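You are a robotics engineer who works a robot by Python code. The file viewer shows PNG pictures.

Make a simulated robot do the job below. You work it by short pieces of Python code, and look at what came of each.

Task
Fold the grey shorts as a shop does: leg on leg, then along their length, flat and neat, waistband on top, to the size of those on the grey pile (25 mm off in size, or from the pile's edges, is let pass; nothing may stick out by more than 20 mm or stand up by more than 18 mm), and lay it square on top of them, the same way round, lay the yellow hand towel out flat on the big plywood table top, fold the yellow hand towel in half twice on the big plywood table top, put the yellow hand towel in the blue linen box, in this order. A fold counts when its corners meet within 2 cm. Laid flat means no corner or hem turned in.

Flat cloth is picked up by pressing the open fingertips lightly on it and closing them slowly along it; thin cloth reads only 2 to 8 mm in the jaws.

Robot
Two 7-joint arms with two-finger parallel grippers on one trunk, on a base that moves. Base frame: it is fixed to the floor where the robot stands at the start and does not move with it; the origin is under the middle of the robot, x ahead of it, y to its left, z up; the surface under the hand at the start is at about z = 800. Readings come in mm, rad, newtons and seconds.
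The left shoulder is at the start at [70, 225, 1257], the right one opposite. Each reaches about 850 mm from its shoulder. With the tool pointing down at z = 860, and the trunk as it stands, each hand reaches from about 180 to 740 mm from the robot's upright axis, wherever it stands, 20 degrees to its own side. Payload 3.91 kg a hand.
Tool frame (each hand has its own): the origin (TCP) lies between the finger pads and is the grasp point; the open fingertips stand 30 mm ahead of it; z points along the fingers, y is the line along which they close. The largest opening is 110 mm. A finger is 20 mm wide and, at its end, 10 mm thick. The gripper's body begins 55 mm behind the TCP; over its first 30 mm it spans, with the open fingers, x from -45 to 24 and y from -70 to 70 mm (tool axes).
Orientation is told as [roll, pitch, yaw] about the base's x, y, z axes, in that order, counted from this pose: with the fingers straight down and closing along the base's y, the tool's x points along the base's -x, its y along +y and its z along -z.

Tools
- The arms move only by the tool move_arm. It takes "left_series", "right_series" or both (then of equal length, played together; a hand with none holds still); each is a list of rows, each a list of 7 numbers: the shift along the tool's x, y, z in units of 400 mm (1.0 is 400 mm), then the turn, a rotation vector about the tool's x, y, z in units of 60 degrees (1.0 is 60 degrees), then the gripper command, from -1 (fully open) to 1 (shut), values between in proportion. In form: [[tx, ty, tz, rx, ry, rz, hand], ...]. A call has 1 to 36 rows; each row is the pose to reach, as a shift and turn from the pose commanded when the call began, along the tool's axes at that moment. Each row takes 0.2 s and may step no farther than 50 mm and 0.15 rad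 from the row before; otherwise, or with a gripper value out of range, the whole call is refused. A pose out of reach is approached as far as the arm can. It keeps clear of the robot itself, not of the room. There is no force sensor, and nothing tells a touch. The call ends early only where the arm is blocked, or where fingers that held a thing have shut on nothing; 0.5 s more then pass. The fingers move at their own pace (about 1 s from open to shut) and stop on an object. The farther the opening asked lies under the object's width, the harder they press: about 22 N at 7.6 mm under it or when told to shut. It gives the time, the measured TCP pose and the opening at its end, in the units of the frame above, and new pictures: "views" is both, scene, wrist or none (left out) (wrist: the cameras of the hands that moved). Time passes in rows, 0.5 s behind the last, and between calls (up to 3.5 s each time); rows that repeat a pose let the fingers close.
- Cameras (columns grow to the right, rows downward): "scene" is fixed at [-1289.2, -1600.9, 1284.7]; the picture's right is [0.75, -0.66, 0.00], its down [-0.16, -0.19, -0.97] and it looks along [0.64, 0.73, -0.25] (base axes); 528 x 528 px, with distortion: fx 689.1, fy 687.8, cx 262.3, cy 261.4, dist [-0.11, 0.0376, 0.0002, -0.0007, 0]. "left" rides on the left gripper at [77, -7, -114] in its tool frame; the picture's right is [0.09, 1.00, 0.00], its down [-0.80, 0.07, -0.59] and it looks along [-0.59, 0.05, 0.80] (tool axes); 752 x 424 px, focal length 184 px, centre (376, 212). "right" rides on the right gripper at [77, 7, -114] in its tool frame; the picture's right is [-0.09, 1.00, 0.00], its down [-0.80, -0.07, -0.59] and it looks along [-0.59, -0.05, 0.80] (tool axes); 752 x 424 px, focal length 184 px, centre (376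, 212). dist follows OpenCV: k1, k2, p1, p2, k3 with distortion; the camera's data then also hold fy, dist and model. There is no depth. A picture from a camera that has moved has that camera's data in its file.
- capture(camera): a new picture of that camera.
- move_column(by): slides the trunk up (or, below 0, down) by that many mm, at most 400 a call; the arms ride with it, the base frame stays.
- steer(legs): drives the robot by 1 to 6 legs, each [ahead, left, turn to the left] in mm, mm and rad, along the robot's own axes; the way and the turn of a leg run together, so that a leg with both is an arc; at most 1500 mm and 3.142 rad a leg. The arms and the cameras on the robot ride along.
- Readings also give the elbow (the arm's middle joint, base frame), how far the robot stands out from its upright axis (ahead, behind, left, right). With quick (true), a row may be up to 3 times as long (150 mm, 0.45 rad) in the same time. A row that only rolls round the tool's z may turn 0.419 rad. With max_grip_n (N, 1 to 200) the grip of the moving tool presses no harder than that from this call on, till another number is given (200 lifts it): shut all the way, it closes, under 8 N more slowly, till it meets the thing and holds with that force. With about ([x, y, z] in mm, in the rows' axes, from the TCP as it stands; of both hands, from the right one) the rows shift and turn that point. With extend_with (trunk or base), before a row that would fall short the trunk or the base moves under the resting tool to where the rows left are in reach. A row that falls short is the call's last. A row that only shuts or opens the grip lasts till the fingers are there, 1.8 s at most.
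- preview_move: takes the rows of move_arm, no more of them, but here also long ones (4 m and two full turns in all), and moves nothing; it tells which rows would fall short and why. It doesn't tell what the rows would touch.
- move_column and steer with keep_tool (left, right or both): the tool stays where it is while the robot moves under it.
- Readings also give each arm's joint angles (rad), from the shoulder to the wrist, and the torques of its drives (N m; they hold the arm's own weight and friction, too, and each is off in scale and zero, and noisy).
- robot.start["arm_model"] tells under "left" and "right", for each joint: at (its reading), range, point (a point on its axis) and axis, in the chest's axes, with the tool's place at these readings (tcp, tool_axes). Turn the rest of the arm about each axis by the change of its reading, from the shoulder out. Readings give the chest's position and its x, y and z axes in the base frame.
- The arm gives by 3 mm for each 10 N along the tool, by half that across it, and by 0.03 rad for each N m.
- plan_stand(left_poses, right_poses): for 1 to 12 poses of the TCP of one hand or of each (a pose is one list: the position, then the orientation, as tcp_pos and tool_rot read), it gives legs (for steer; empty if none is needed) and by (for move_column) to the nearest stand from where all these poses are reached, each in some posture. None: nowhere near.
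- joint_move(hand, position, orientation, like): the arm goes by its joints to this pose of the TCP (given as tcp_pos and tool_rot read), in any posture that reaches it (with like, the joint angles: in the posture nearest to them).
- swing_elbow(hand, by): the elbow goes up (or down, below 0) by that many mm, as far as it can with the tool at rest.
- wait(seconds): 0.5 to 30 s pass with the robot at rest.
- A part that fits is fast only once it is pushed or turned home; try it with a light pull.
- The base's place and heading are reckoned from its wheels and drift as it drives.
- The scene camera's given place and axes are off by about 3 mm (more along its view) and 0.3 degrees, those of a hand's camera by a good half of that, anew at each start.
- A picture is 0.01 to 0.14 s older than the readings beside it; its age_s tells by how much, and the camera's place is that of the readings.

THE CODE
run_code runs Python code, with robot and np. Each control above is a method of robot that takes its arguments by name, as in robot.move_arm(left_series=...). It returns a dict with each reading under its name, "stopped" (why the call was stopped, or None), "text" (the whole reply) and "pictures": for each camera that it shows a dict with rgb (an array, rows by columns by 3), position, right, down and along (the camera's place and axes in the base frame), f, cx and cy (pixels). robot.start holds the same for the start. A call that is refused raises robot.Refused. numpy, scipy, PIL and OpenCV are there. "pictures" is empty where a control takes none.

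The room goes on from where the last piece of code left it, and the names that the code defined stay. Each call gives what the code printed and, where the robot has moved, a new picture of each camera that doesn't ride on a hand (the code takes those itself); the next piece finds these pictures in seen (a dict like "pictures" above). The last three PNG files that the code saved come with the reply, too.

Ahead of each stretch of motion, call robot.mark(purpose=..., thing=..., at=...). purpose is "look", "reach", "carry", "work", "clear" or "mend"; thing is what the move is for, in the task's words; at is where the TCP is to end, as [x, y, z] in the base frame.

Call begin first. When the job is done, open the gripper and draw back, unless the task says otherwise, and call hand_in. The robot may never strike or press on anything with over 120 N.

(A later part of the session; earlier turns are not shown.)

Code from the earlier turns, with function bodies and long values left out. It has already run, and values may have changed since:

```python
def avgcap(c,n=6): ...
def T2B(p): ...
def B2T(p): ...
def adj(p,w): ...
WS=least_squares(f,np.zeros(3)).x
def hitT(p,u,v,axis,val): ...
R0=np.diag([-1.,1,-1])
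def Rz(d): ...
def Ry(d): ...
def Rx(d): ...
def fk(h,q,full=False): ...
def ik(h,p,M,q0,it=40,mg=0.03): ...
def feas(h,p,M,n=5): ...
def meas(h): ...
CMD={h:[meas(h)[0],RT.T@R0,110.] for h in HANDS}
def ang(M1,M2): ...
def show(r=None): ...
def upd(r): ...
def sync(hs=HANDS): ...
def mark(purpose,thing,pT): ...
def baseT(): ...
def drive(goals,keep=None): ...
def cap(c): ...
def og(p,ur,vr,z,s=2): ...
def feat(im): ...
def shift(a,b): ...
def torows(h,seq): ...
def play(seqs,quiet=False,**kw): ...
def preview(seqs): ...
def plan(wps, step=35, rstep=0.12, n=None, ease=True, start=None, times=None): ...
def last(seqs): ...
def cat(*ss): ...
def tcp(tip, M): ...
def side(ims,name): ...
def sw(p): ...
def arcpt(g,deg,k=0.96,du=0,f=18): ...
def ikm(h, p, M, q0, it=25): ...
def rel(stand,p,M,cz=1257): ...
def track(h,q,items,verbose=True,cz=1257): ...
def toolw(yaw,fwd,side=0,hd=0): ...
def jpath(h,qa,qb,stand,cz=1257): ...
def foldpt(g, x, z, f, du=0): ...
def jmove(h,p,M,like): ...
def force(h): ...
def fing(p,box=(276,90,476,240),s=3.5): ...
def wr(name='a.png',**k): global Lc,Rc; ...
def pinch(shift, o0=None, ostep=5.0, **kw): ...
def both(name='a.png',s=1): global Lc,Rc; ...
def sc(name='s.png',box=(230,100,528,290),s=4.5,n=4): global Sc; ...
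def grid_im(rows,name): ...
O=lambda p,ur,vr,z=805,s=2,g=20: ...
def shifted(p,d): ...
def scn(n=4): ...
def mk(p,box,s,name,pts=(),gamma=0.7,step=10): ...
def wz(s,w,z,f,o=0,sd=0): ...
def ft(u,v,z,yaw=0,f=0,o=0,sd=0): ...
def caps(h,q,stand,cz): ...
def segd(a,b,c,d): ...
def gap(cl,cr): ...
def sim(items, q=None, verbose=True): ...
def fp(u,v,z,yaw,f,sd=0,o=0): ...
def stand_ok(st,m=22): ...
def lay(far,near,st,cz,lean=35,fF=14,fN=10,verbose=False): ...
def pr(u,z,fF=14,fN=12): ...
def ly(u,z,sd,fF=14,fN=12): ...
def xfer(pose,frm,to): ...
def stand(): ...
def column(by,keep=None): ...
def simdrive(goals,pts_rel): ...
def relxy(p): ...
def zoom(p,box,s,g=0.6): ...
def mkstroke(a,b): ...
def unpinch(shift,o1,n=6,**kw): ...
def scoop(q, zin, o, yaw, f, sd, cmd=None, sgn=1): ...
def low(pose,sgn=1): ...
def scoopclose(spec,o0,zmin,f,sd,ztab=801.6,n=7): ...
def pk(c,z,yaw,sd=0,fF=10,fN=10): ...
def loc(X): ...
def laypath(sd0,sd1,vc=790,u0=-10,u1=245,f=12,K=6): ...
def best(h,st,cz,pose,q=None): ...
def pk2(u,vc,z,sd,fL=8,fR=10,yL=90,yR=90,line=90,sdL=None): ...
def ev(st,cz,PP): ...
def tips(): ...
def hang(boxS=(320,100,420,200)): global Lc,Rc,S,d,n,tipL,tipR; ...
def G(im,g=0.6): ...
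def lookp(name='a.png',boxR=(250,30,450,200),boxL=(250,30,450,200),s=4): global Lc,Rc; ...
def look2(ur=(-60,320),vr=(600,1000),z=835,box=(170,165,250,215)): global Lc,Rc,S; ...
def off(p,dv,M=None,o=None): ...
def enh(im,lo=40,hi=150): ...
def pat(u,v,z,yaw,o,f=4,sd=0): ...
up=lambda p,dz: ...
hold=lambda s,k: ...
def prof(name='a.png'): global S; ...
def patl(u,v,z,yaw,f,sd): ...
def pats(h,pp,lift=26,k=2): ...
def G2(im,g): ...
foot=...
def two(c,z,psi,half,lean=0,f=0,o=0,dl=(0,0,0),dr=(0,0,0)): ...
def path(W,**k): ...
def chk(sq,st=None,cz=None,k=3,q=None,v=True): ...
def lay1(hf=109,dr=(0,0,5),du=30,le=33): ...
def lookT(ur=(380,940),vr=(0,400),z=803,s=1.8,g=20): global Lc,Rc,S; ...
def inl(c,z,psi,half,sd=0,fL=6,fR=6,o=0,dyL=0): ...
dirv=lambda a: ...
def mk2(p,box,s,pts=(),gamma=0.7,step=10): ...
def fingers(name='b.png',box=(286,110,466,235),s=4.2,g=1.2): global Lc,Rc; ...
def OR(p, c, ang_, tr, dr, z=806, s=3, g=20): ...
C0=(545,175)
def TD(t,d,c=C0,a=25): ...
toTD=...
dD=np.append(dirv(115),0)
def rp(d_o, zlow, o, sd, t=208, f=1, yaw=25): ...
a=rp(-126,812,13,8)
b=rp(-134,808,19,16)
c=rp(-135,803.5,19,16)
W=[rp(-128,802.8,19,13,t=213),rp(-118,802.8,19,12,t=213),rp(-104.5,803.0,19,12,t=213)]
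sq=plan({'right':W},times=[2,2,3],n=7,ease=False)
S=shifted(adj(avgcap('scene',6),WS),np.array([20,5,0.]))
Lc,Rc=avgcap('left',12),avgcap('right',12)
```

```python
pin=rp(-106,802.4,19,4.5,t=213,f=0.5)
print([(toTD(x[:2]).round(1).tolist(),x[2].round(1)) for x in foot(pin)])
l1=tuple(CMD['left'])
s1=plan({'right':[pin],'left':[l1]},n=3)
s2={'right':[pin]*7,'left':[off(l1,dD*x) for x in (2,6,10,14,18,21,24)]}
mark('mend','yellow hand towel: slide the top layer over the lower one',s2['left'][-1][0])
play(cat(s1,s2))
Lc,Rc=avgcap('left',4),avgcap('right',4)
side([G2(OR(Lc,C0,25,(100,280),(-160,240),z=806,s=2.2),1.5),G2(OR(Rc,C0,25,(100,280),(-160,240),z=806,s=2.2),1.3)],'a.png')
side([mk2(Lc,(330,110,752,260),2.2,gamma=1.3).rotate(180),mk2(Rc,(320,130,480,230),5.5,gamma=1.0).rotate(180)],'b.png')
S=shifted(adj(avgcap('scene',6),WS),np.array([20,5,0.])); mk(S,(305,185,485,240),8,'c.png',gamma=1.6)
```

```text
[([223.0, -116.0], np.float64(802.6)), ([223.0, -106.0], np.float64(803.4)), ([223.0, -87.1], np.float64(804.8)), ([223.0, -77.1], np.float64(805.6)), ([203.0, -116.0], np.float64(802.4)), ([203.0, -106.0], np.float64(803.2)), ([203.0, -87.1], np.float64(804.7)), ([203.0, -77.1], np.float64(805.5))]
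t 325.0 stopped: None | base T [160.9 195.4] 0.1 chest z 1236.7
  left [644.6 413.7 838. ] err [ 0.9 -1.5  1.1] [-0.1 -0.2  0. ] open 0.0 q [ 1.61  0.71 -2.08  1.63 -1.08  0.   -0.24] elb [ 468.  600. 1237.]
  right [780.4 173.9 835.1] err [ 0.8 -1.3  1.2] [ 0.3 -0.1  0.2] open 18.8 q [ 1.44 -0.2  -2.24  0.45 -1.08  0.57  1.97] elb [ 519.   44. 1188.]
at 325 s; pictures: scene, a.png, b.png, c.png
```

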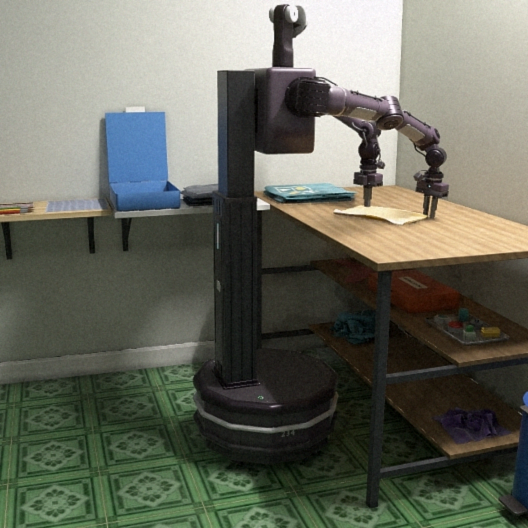

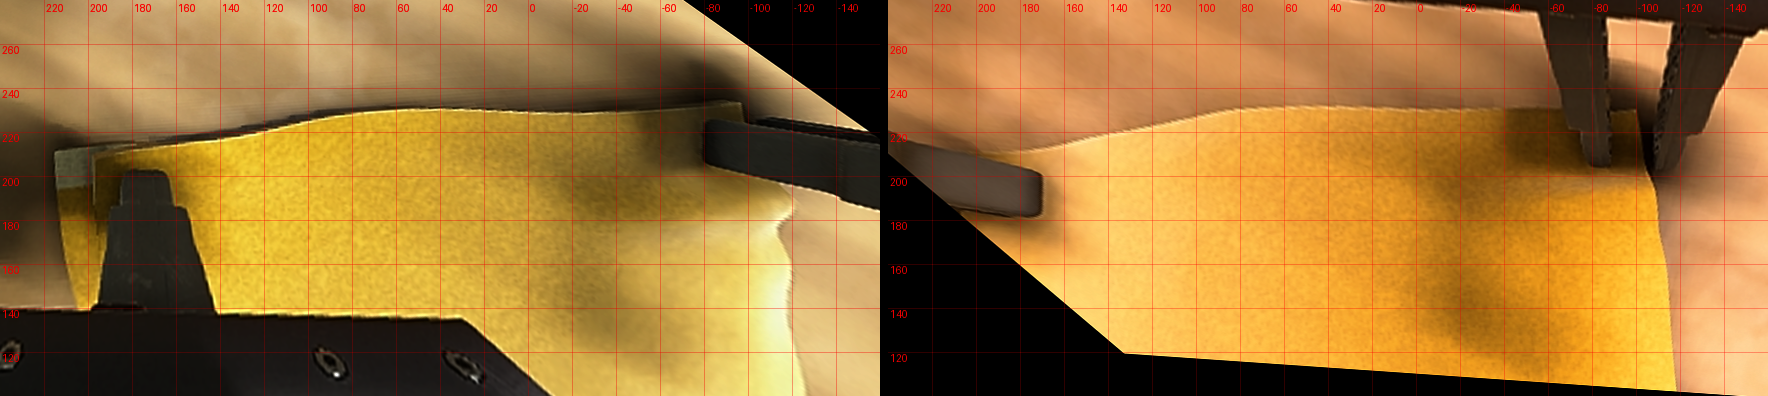

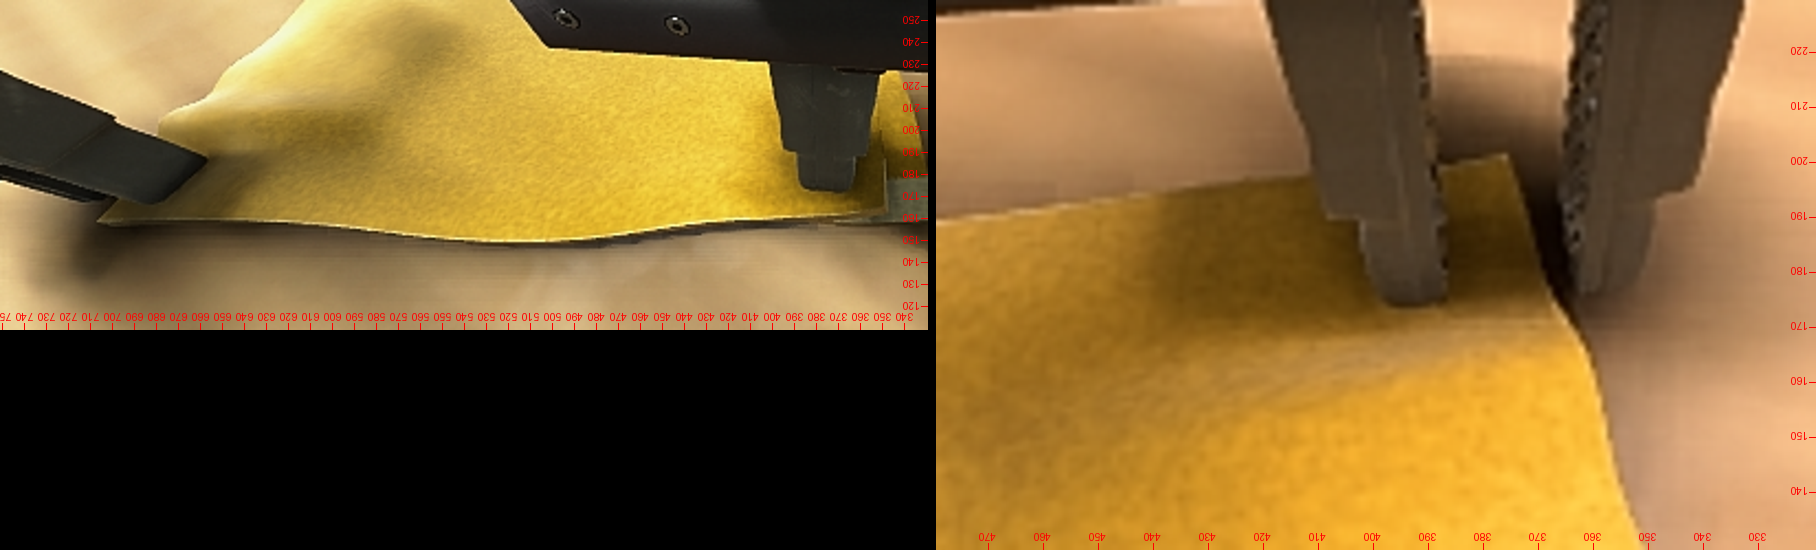

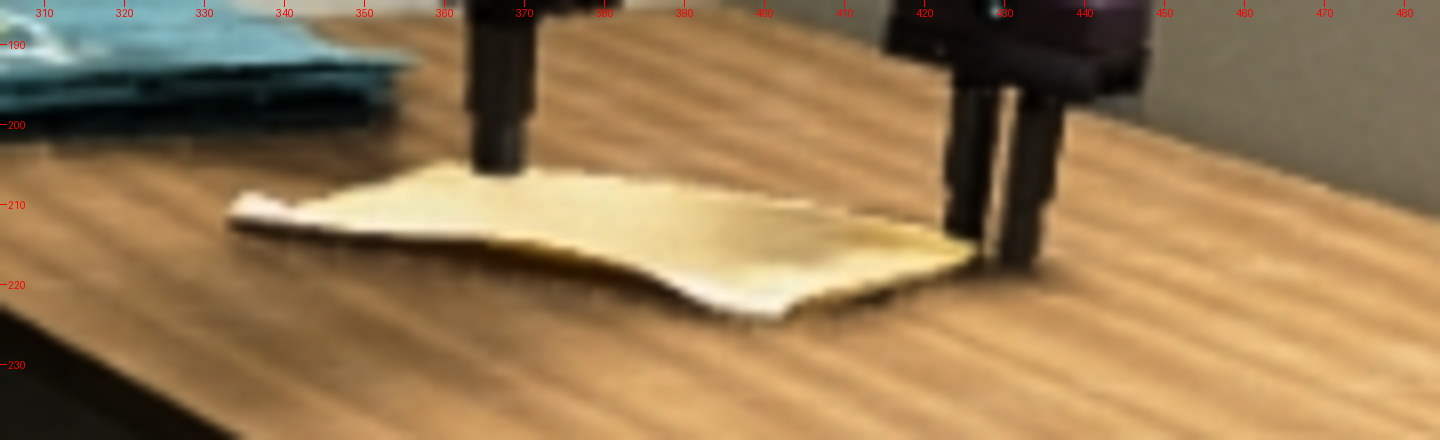

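```python
W=[rp(-110,803.5,24,12,t=215),rp(-110,802.0,24,21,t=215),rp(-100,801.6,24,21,t=215),rp(-88,801.6,24,21,t=215)]
print([(toTD(x[:2]).round(1).tolist(),x[2].round(1)) for x in foot(W[-1])])
sq=plan({'right':W},times=[2,2,2,3],n=9,ease=False)
preview(sq)
mark('mend','yellow hand towel: push the top layer\'s edge flush',W[-1][0])
play(sq)
Lc,Rc=avgcap('left',8),avgcap('right',8)
side([G2(OR(Lc,C0,25,(100,280),(-160,240),z=806,s=2.2),1.5),G2(OR(Rc,C0,25,(100,280),(-160,240),z=806,s=2.2),1.3)],'a.png')
side([mk2(Lc,(600,140,720,200),8,gamma=0.75).rotate(180),mk2(Rc,(340,150,460,225),6.5,gamma=0.7).rotate(180)],'b.png')
S=shifted(adj(avgcap('scene',6),WS),np.array([20,5,0.])); mk(S,(305,185,485,240),8,'c.png',gamma=1.6)
```

```text
[([225.0, -97.4], np.float64(801.9)), ([225.0, -88.1], np.float64(805.5)), ([225.0, -65.7], np.float64(814.1)), ([225.0, -56.3], np.float64(817.7)), ([205.0, -97.3], np.float64(801.6)), ([205.0, -87.9], np.float64(805.2)), ([205.0, -65.5], np.float64(813.8)), ([205.0, -56.2], np.float64(817.4))]
preview: every row is in reach
t 327.1 stopped: None | base T [160.9 195.4] 0.1 chest z 1236.7
  left [644.2 414.6 838. ] err [ 0.5 -0.7  1.1] [-0.1 -0.   0. ] open 0.0 q [ 1.61  0.71 -2.08  1.63 -1.09  0.   -0.24] elb [ 467.  601. 1238.]
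  right [777.3 185.2 838. ] err [ 0.9 -1.1  0.3] [-0.1  0.1  0.1] open 23.8 q [ 1.4  -0.16 -2.22  0.36 -0.99  0.85  1.92] elb [ 519.   32. 1175.]
at 327 s; pictures: scene, a.png, b.png, c.png
```

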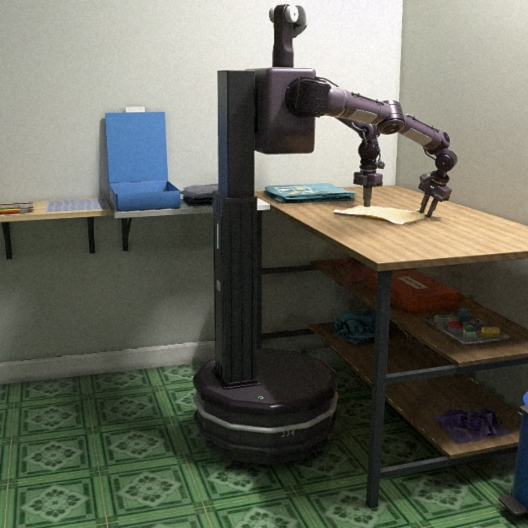

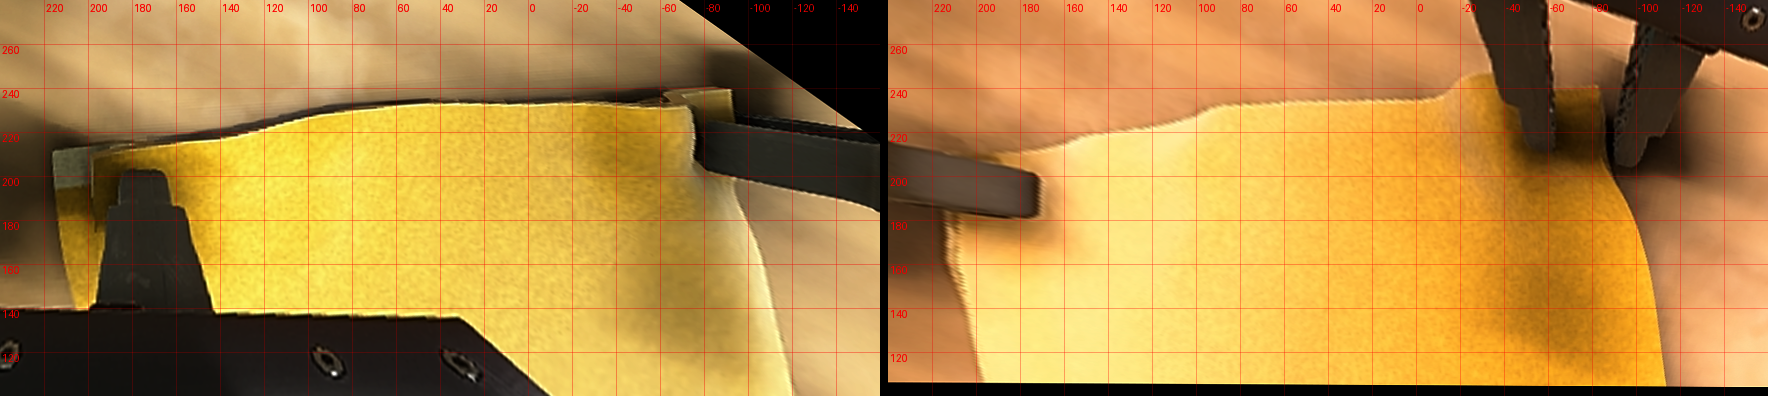

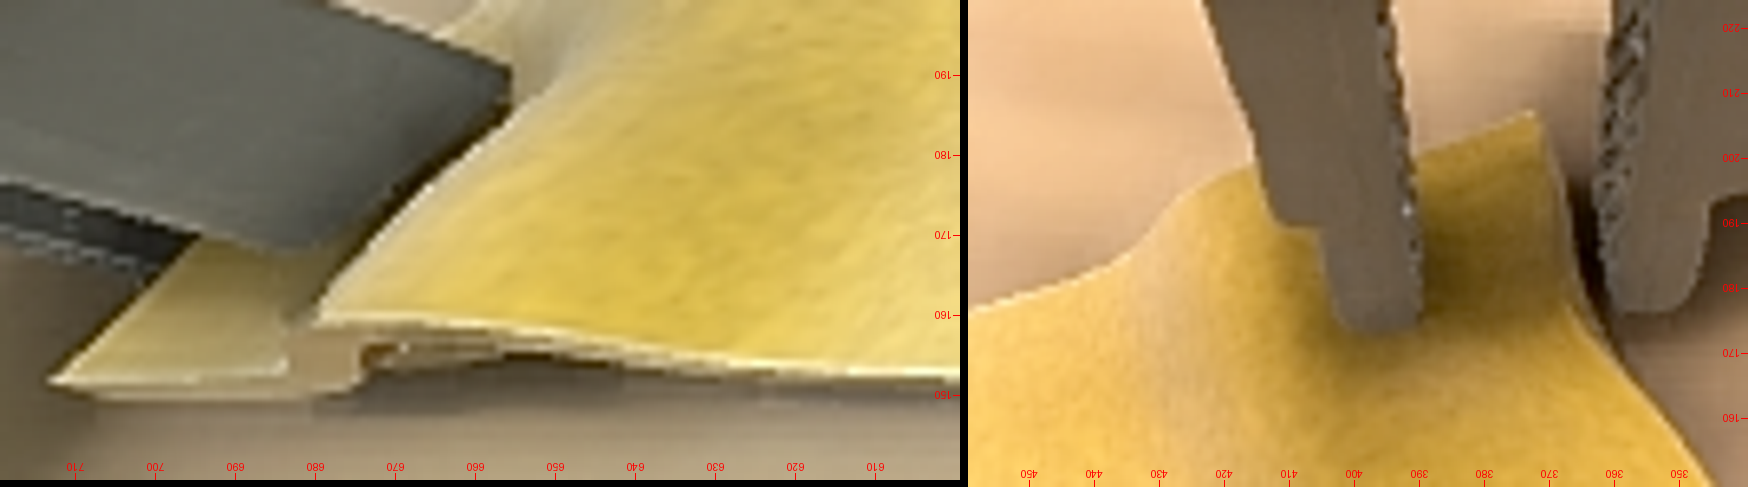

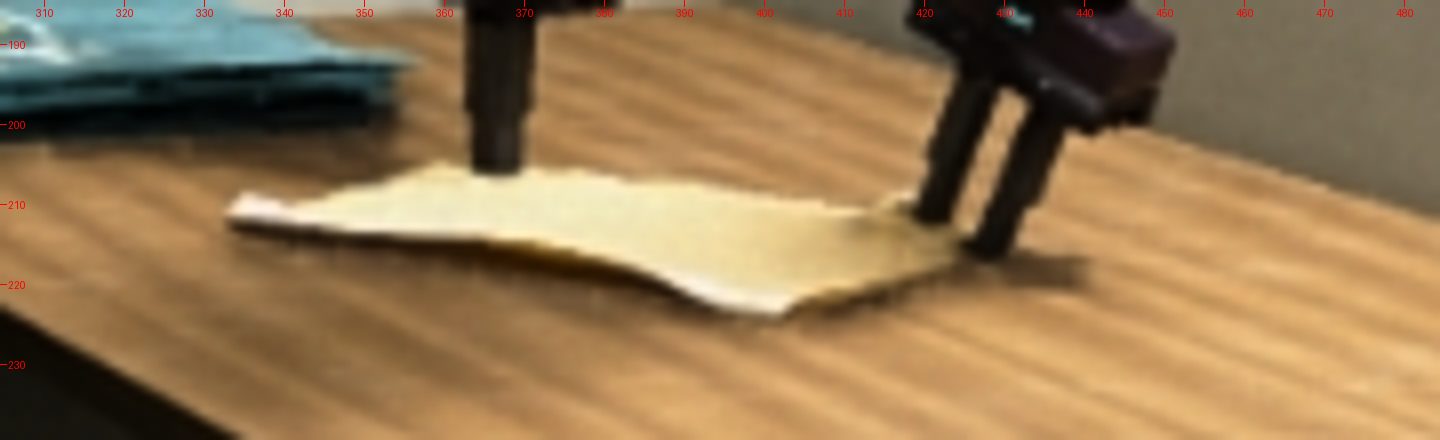

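```python
Lc=avgcap('left',16)
side([mk2(Lc,(620,138,720,178),17,gamma=0.7).rotate(180)],'a.png')
for px in [(713,152),(707,149.5),(680,149.5),(674,152),(669,153),(656,155),(679,159),(630,151)]:
    print(px,[toTD(hitT(Lc,*px,2,z)[:2]).round(1) for z in (803,807,815,822)])
im=mk2(Lc,(330,135,730,180),4.5,gamma=0.8).rotate(180); side([im],'b.png')
```

```text
(713, 152) [array([238.5, -98. ]), array([239.3, -90.6]), array([241. , -75.6]), array([242.4, -62.5])]
(707, 149.5) [array([240.1, -90.8]), array([240.8, -83.5]), array([242.4, -69. ]), array([243.7, -56.2])]
(680, 149.5) [array([238.5, -68.9]), array([239.3, -62.2]), array([241. , -48.8]), array([242.4, -37.1])]
(674, 152) [array([236.3, -66.1]), array([237.2, -59.5]), array([238.9, -46.3]), array([240.4, -34.7])]
(669, 153) [array([235.3, -62.9]), array([236.2, -56.3]), array([237.9, -43.3]), array([239.5, -31.8])]
(656, 155) [array([233. , -53.8]), array([233.9, -47.5]), array([235.8, -35. ]), array([237.5, -24. ])]
(679, 159) [array([231.2, -76.4]), array([232.2, -69.5]), array([234.2, -55.7]), array([235.9, -43.6])]
(630, 151) [array([234.6, -29.4]), array([235.5, -23.8]), array([237.3, -12.5]), array([238.9,  -2.7])]
at 327 s; pictures: a.png, b.png
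```

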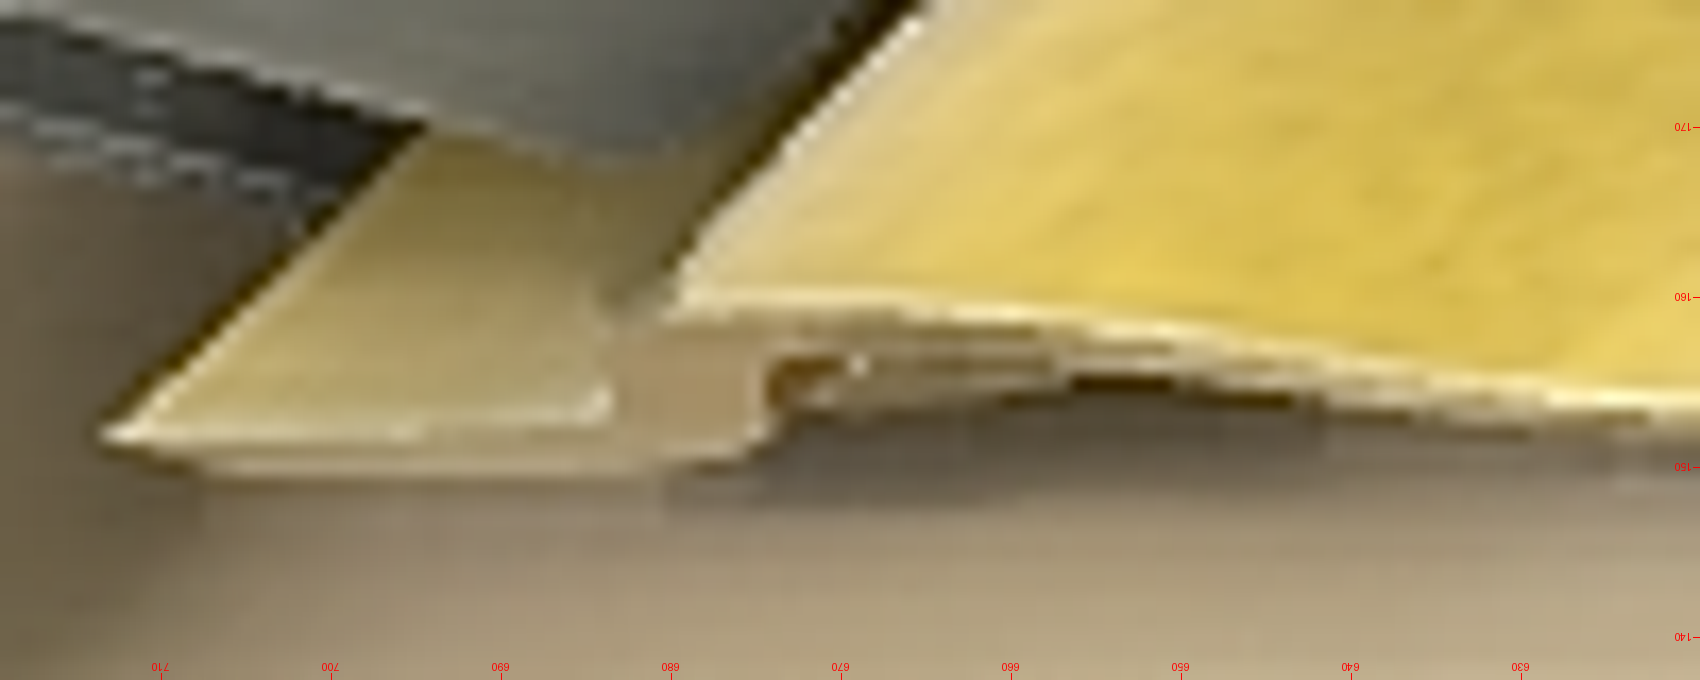

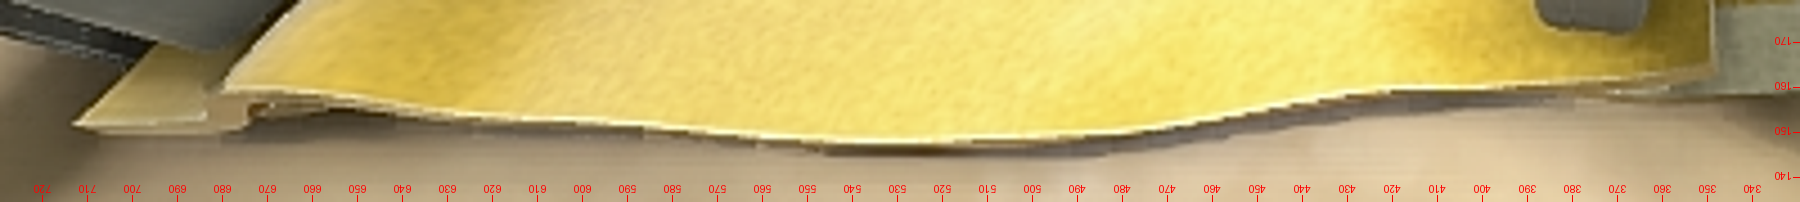

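```python
def ri(d_i,zin,o,sd,t=215,f=1,yaw=25,cmd=None):
    # right hand: inner finger's pad corner at d_i, that finger's lowest corner at zin
    M=Rz(yaw)@Rx(sd)@Ry(-f)@R0; y=M[:,1]
    tip=np.append(TD(t,d_i),0)-y*o/2; tip[2]=0
    p=(tip-30*M[:,2],M,o); F=foot(p); z=min(F[i][2] for i in (2,3,6,7)); zo=min(F[i][2] for i in (0,1,4,5))
    dz=max(zin-z,801.5-zo)
    return (p[0]+[0,0,dz],M,o if cmd is None else cmd)
di=-66
rows=[ri(di,810.5,24,15),ri(di,807,23.5,9,cmd=21),ri(di,806.3,22,3,cmd=21),ri(di,806.3,21,-4,cmd=18),ri(di,806.3,19,-10,cmd=15),ri(di,806.3,16,-14,cmd=15),ri(di,806.3,15,-14,cmd=15)]
for r in rows: print([(toTD(x[:2])[1].round(1).item(),x[2].round(1).item()) for x in foot(r)[4:]])
sq={'right':rows}; preview(sq)
mark('mend','yellow hand towel: grip the top layer\'s corner',rows[-1][0])
play(sq)
Lc,Rc=avgcap('left',8),avgcap('right',8)
side([mk2(Lc,(600,140,740,210),7,gamma=0.75).rotate(180),mk2(Rc,(340,150,460,225),6.5,gamma=0.7).rotate(180)],'b.png')
S=shifted(adj(avgcap('scene',6),WS),np.array([20,5,0.])); mk(S,(305,185,485,240),8,'c.png',gamma=1.6)
```

```text
[(-98.8, 801.7), (-89.1, 804.3), (-66.0, 810.5), (-56.3, 813.1)]
[(-97.8, 802.0), (-87.9, 803.5), (-67.2, 806.8), (-57.3, 808.4)]
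[(-97.4, 804.7), (-87.5, 805.2), (-66.5, 806.3), (-56.5, 806.8)]
[(-95.4, 809.1), (-85.5, 808.4), (-67.5, 807.1), (-57.5, 806.4)]
[(-92.6, 812.7), (-82.8, 811.0), (-68.0, 808.4), (-58.2, 806.6)]
[(-90.8, 814.9), (-81.1, 812.5), (-66.5, 808.8), (-56.8, 806.4)]
[(-90.3, 814.8), (-80.6, 812.3), (-66.0, 808.7), (-56.3, 806.3)]
preview: right hand would fall short: row 6, 7 (row 6: the arm would meet the robot's body; short by 5.0 mm and 0.105 rad; another posture of the arm reaches the last pose; with extend_with the robot looks for a place from which the rows are in reach)
!! STOP clock: 329.3
left_tcp_pos: [754.9, 130.7, 837.9]
left_tool_rot: [0.0, 0.0, -3.122]
left_opening: 0.0
left_joint angles: [1.614, 0.707, -2.08, 1.632, -1.087, 0.0, -0.239]
left_joint torques: [13.82, -0.89, 6.69, 0.35, -0.14, 0.14, 0.01]
left_elbow: [665.0, 370.0, 1238.0]
right_tcp_pos: [787.6, -117.3, 839.3]
right_tool_rot: [-0.14, -0.019, 0.038]
right_opening: 14.5
right_joint angles: [1.428, -0.367, -2.316, 0.375, -1.183, 0.436, 2.037]
right_joint torques: [18.21, -1.48, 1.91, -3.73, -0.15, 0.04, -0.08]
right_elbow: [497.0, -113.0, 1184.0]
right hand out of reach, approached as far as the arm can: row 6 (row 6: the arm would meet the robot's body; short by 5.0 mm and 0.105 rad)
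right joints allow a turn about the tool's z of: [0.0, -5.236]
trunk travel left (down, up): [-731.0, 209.0]
robot x, y, heading: [224.5, 117.1, -0.4]
stands out: [650.0, 260.0, 490.0, 290.0]
chest position: [228.7, 113.8, 1236.7]
chest axes: [[0.9228, -0.3853, -0.0044], [0.3853, 0.9228, -0.0015], [0.0047, -0.0003, 1.0]]
t 329.3 stopped: None | base T [160.9 195.5] 0.1 chest z 1236.7
  left [643.8 415.3 837.9] err [0.1 0.  1. ] [0.  0.  0.1] open 0.0 q [ 1.61  0.71 -2.08  1.63 -1.09  0.   -0.24] elb [ 468.  600. 1238.]
  right [770.8 199.8 839.3] err [ 3.5 -6.  -0.5] [5.5 2.4 0. ] open 14.5 q [ 1.43 -0.37 -2.32  0.38 -1.18  0.44  2.04] elb [ 502.   90. 1184.]
Traceback (most recent call last):
  File "code168", line 14, in <module>
    play(sq)
    ~~~~^^^^
  File "code11", line 20, in play
    raise RuntimeError('move stopped')
RuntimeError: move stopped
at 329 s; pictures: scene
```

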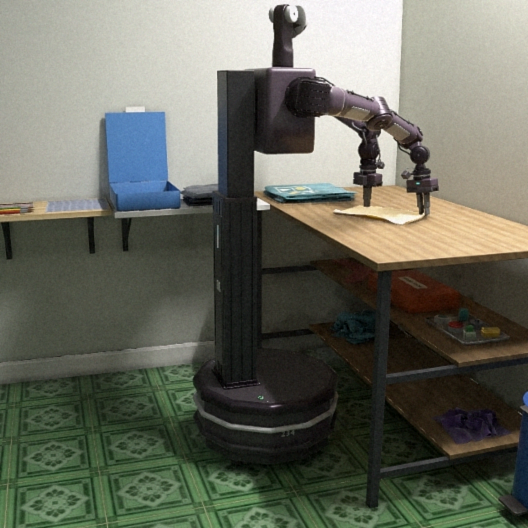

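```python
sync(['right']); CMD['right'][2]=15
print([(toTD(x[:2]).round(1).tolist(),x[2].round(1).item()) for x in foot((CMD['right'][0],CMD['right'][1],14.5))])
Lc,Rc=avgcap('left',8),avgcap('right',8)
side([G2(OR(Lc,C0,25,(100,280),(-160,240),z=806,s=2.2),1.5),G2(OR(Rc,C0,25,(100,280),(-160,240),z=806,s=2.2),1.3)],'a.png')
side([mk2(Lc,(600,140,740,210),7,gamma=0.75).rotate(180),mk2(Rc,(340,150,460,225),6.5,gamma=0.7).rotate(180)],'b.png')
S=shifted(adj(avgcap('scene',6),WS),np.array([20,5,0.])); mk(S,(305,185,485,240),8,'c.png',gamma=1.6)
```

```text
[([225.7, -94.2], 812.2), ([225.7, -84.3], 810.8), ([225.7, -70.0], 808.8), ([225.7, -60.1], 807.4), ([205.7, -94.3], 811.8), ([205.7, -84.4], 810.4), ([205.7, -70.0], 808.4), ([205.7, -60.1], 807.0)]
at 329 s; pictures: a.png, b.png, c.png
```

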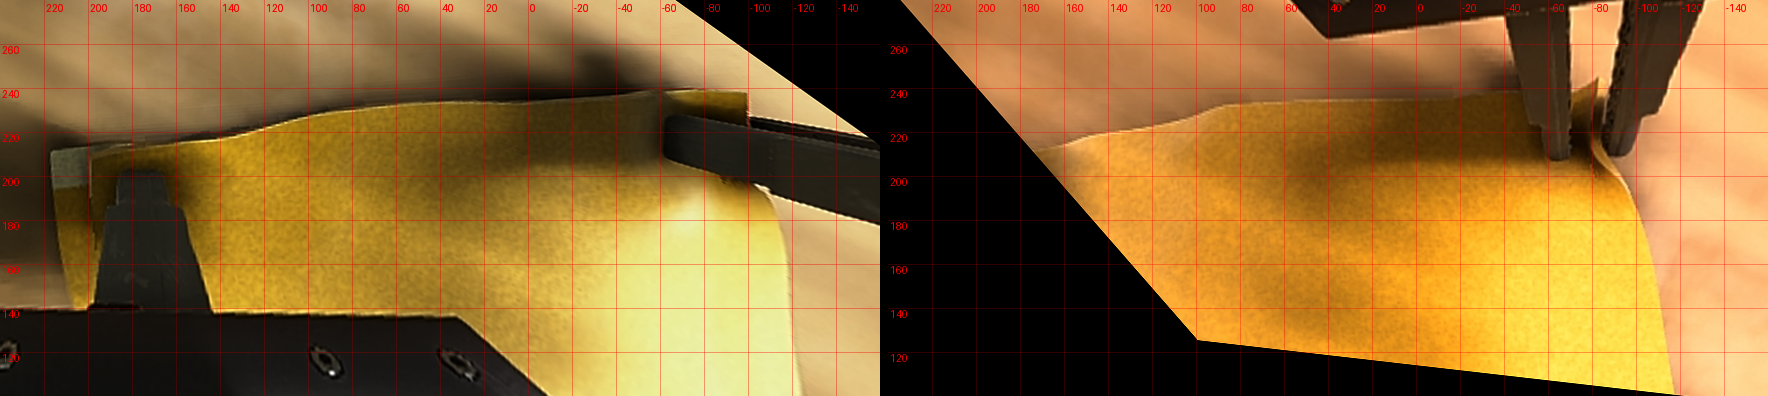

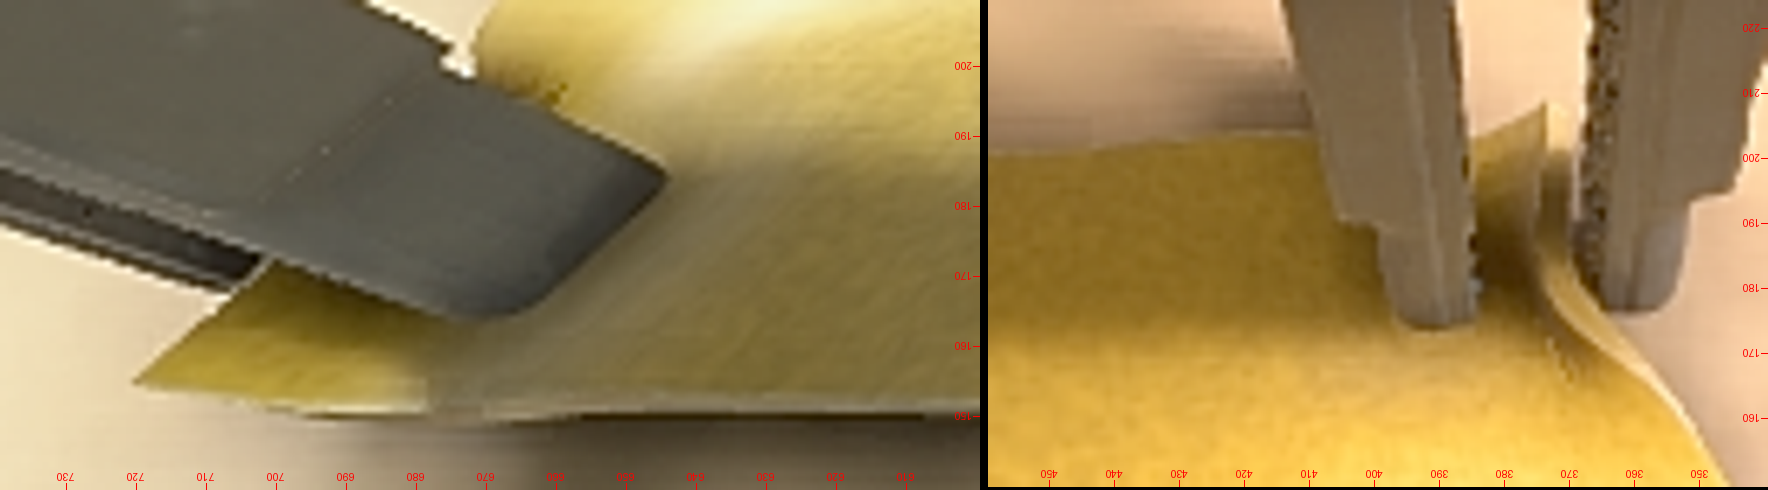

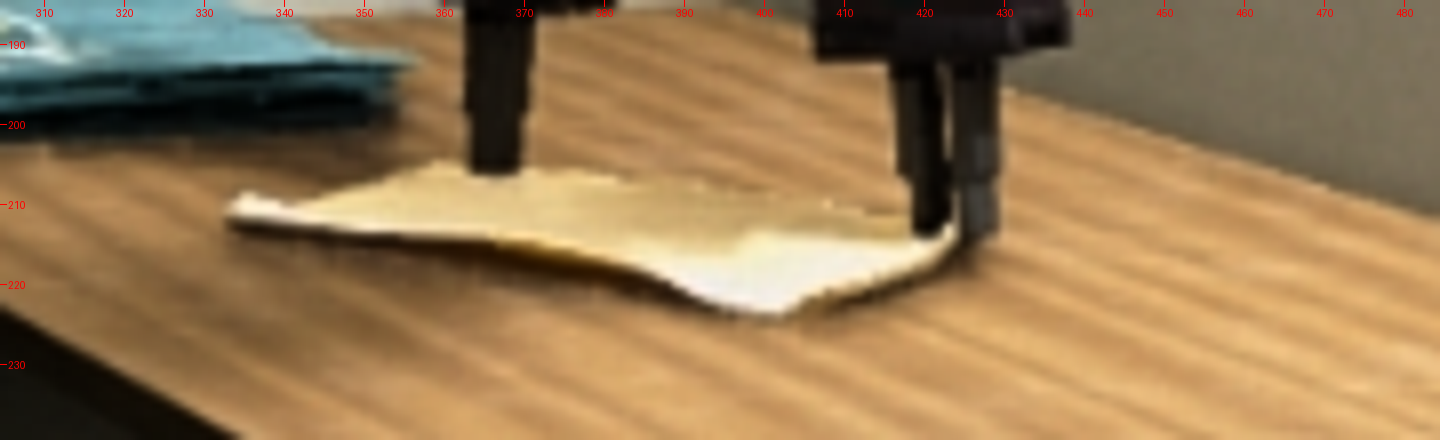

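```python
di=-69
rows=[ri(di,806.6,13,-6,cmd=0),ri(di,806.6,9,-5,cmd=0),ri(di,806.6,5,-4,cmd=0),ri(di,806.6,4,-4,cmd=0),ri(di,806.6,4,-4,cmd=0)]
sq={'right':rows}; r=preview(sq)
assert 'every row' in r['text']
mark('mend','yellow hand towel: grip the top layer\'s corner',rows[-1][0])
play(sq)
Lc,Rc=avgcap('left',8),avgcap('right',8)
side([G2(OR(Lc,C0,25,(100,280),(-160,240),z=806,s=2.2),1.5),G2(OR(Rc,C0,25,(100,280),(-160,240),z=806,s=2.2),1.3)],'a.png')
side([mk2(Lc,(600,140,740,210),7,gamma=0.75).rotate(180),mk2(Rc,(340,150,460,225),6.5,gamma=0.7).rotate(180)],'b.png')
S=shifted(adj(avgcap('scene',6),WS),np.array([20,5,0.])); mk(S,(305,185,485,240),8,'c.png',gamma=1.6)
```

```text
preview: every row is in reach
t 330.8 stopped: None | base T [160.9 195.4] 0.1 chest z 1236.7
  left [643.8 415.  837.8] err [ 0.1 -0.2  0.9] [0. 0. 0.] open 0.0 q [ 1.61  0.71 -2.08  1.63 -1.09  0.   -0.24] elb [ 468.  600. 1238.]
  right [767.7 202.8 838.2] err [-0.8 -0.4  0.7] [-0.1 -0.3  0.1] open 2.9 q [ 1.44 -0.3  -2.22  0.44 -1.17  0.4   2.02] elb [ 508.   75. 1188.]
at 331 s; pictures: scene, a.png, b.png, c.png
```

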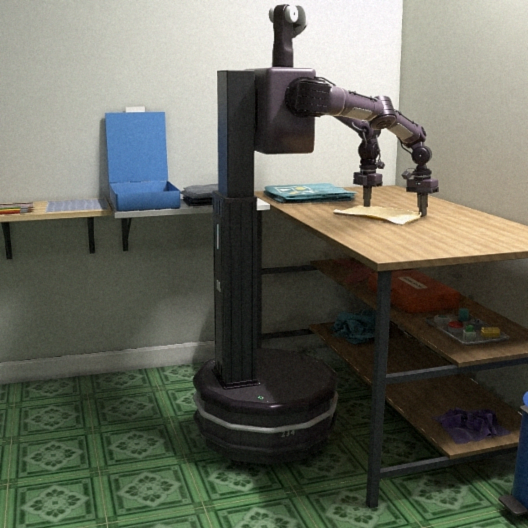

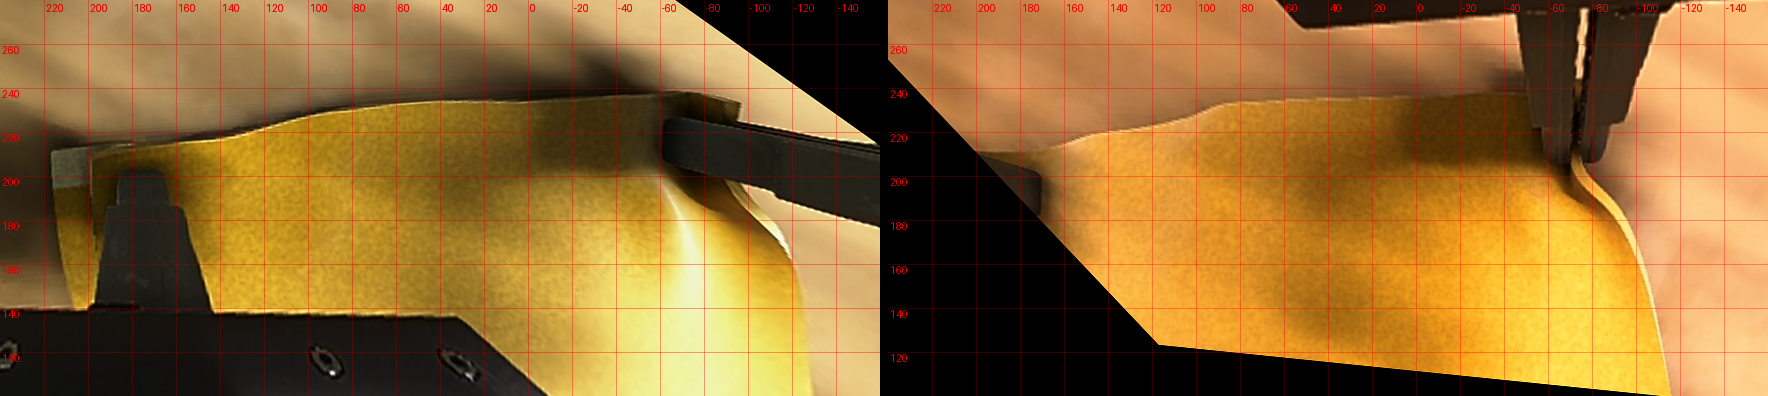

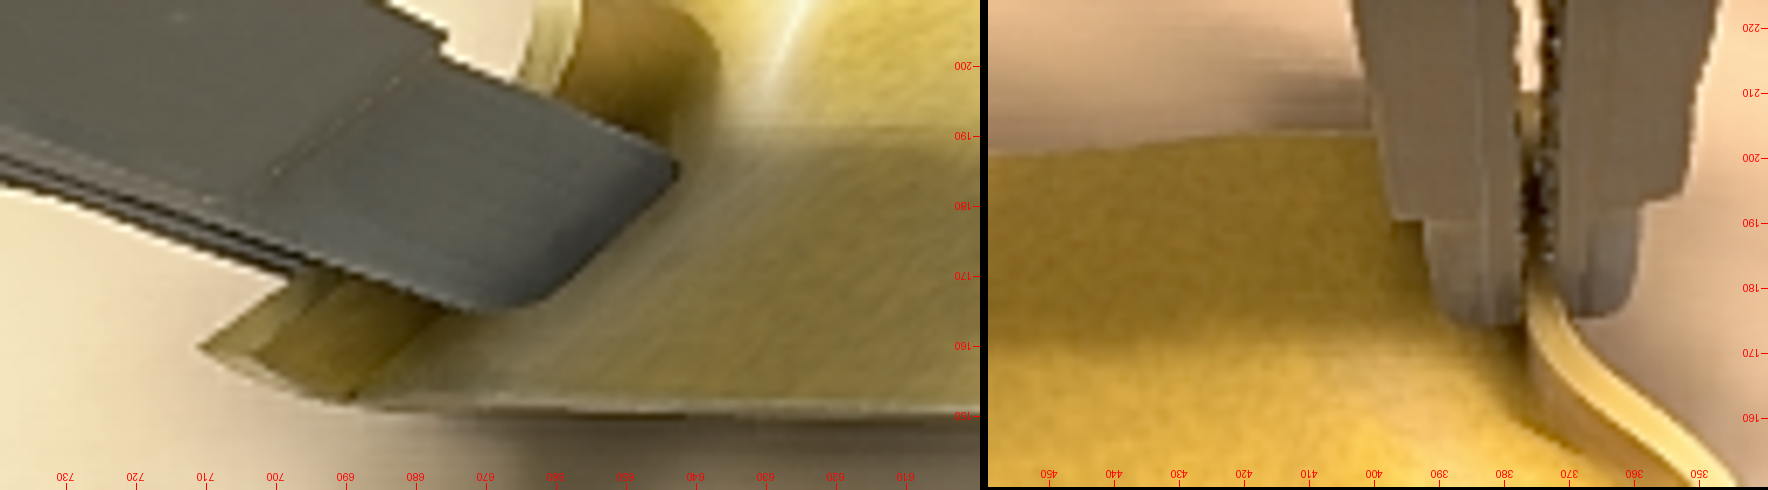

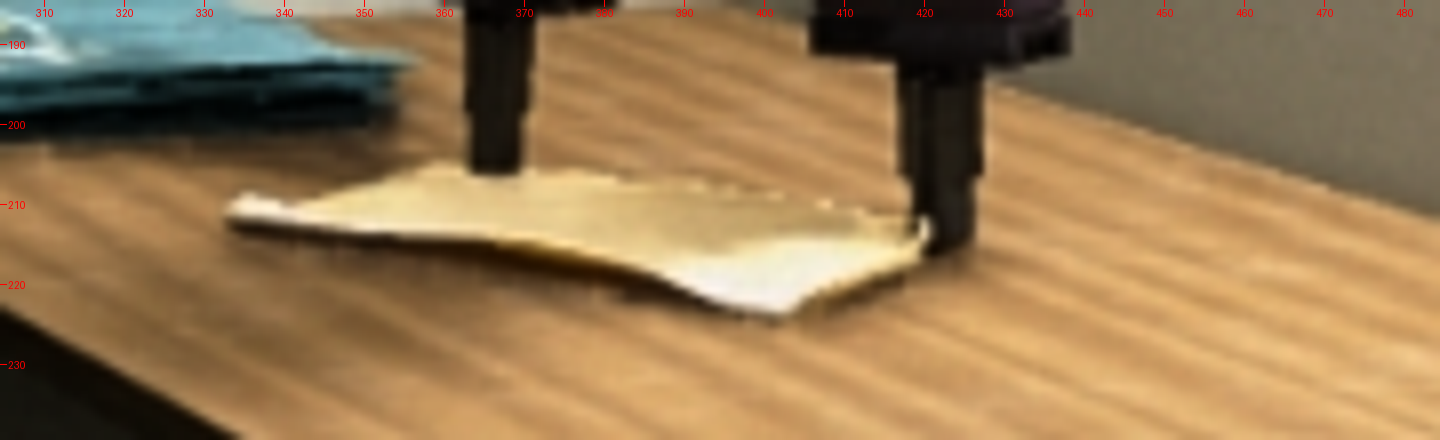

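```python
W=[ri(-67,818,3,-1,t=214,cmd=0),ri(-56,838,3,4,t=212,cmd=0),ri(-42,842,3,8,t=211,cmd=0)]
sq=plan({'right':W},times=[2,2,2],n=7); r=preview(sq)
assert 'every row' in r['text']
mark('mend','yellow hand towel: peel the top layer off the lower one',W[-1][0])
play(sq)
Lc,Rc=avgcap('left',8),avgcap('right',8)
side([G2(OR(Lc,C0,25,(100,280),(-160,240),z=805,s=2.2),1.5),G2(OR(Rc,C0,25,(100,280),(-160,240),z=805,s=2.2),1.3)],'a.png')
side([mk2(Lc,(500,130,752,240),4,gamma=0.75).rotate(180),mk2(Rc,(320,130,500,225),4.6,gamma=0.7).rotate(180)],'b.png')
S=shifted(adj(avgcap('scene',6),WS),np.array([20,5,0.])); mk(S,(305,185,485,240),8,'c.png',gamma=1.6)
```

```text
preview: every row is in reach
t 333.5 stopped: None | base T [160.9 195.4] 0.1 chest z 1236.7
  left [643.9 415.2 837.8] err [ 0.1 -0.   0.9] [0. 0. 0.] open 0.0 q [ 1.61  0.71 -2.08  1.63 -1.09  0.   -0.24] elb [ 468.  600. 1238.]
  right [755.4 221.6 872. ] err [-0.5  0.8  0.3] [-0.  -0.1  0.3] open 2.9 q [ 1.51 -0.14 -1.99  0.64 -1.18  0.4   2.  ] elb [ 525.   30. 1211.]
at 334 s; pictures: scene, a.png, b.png, c.png
```

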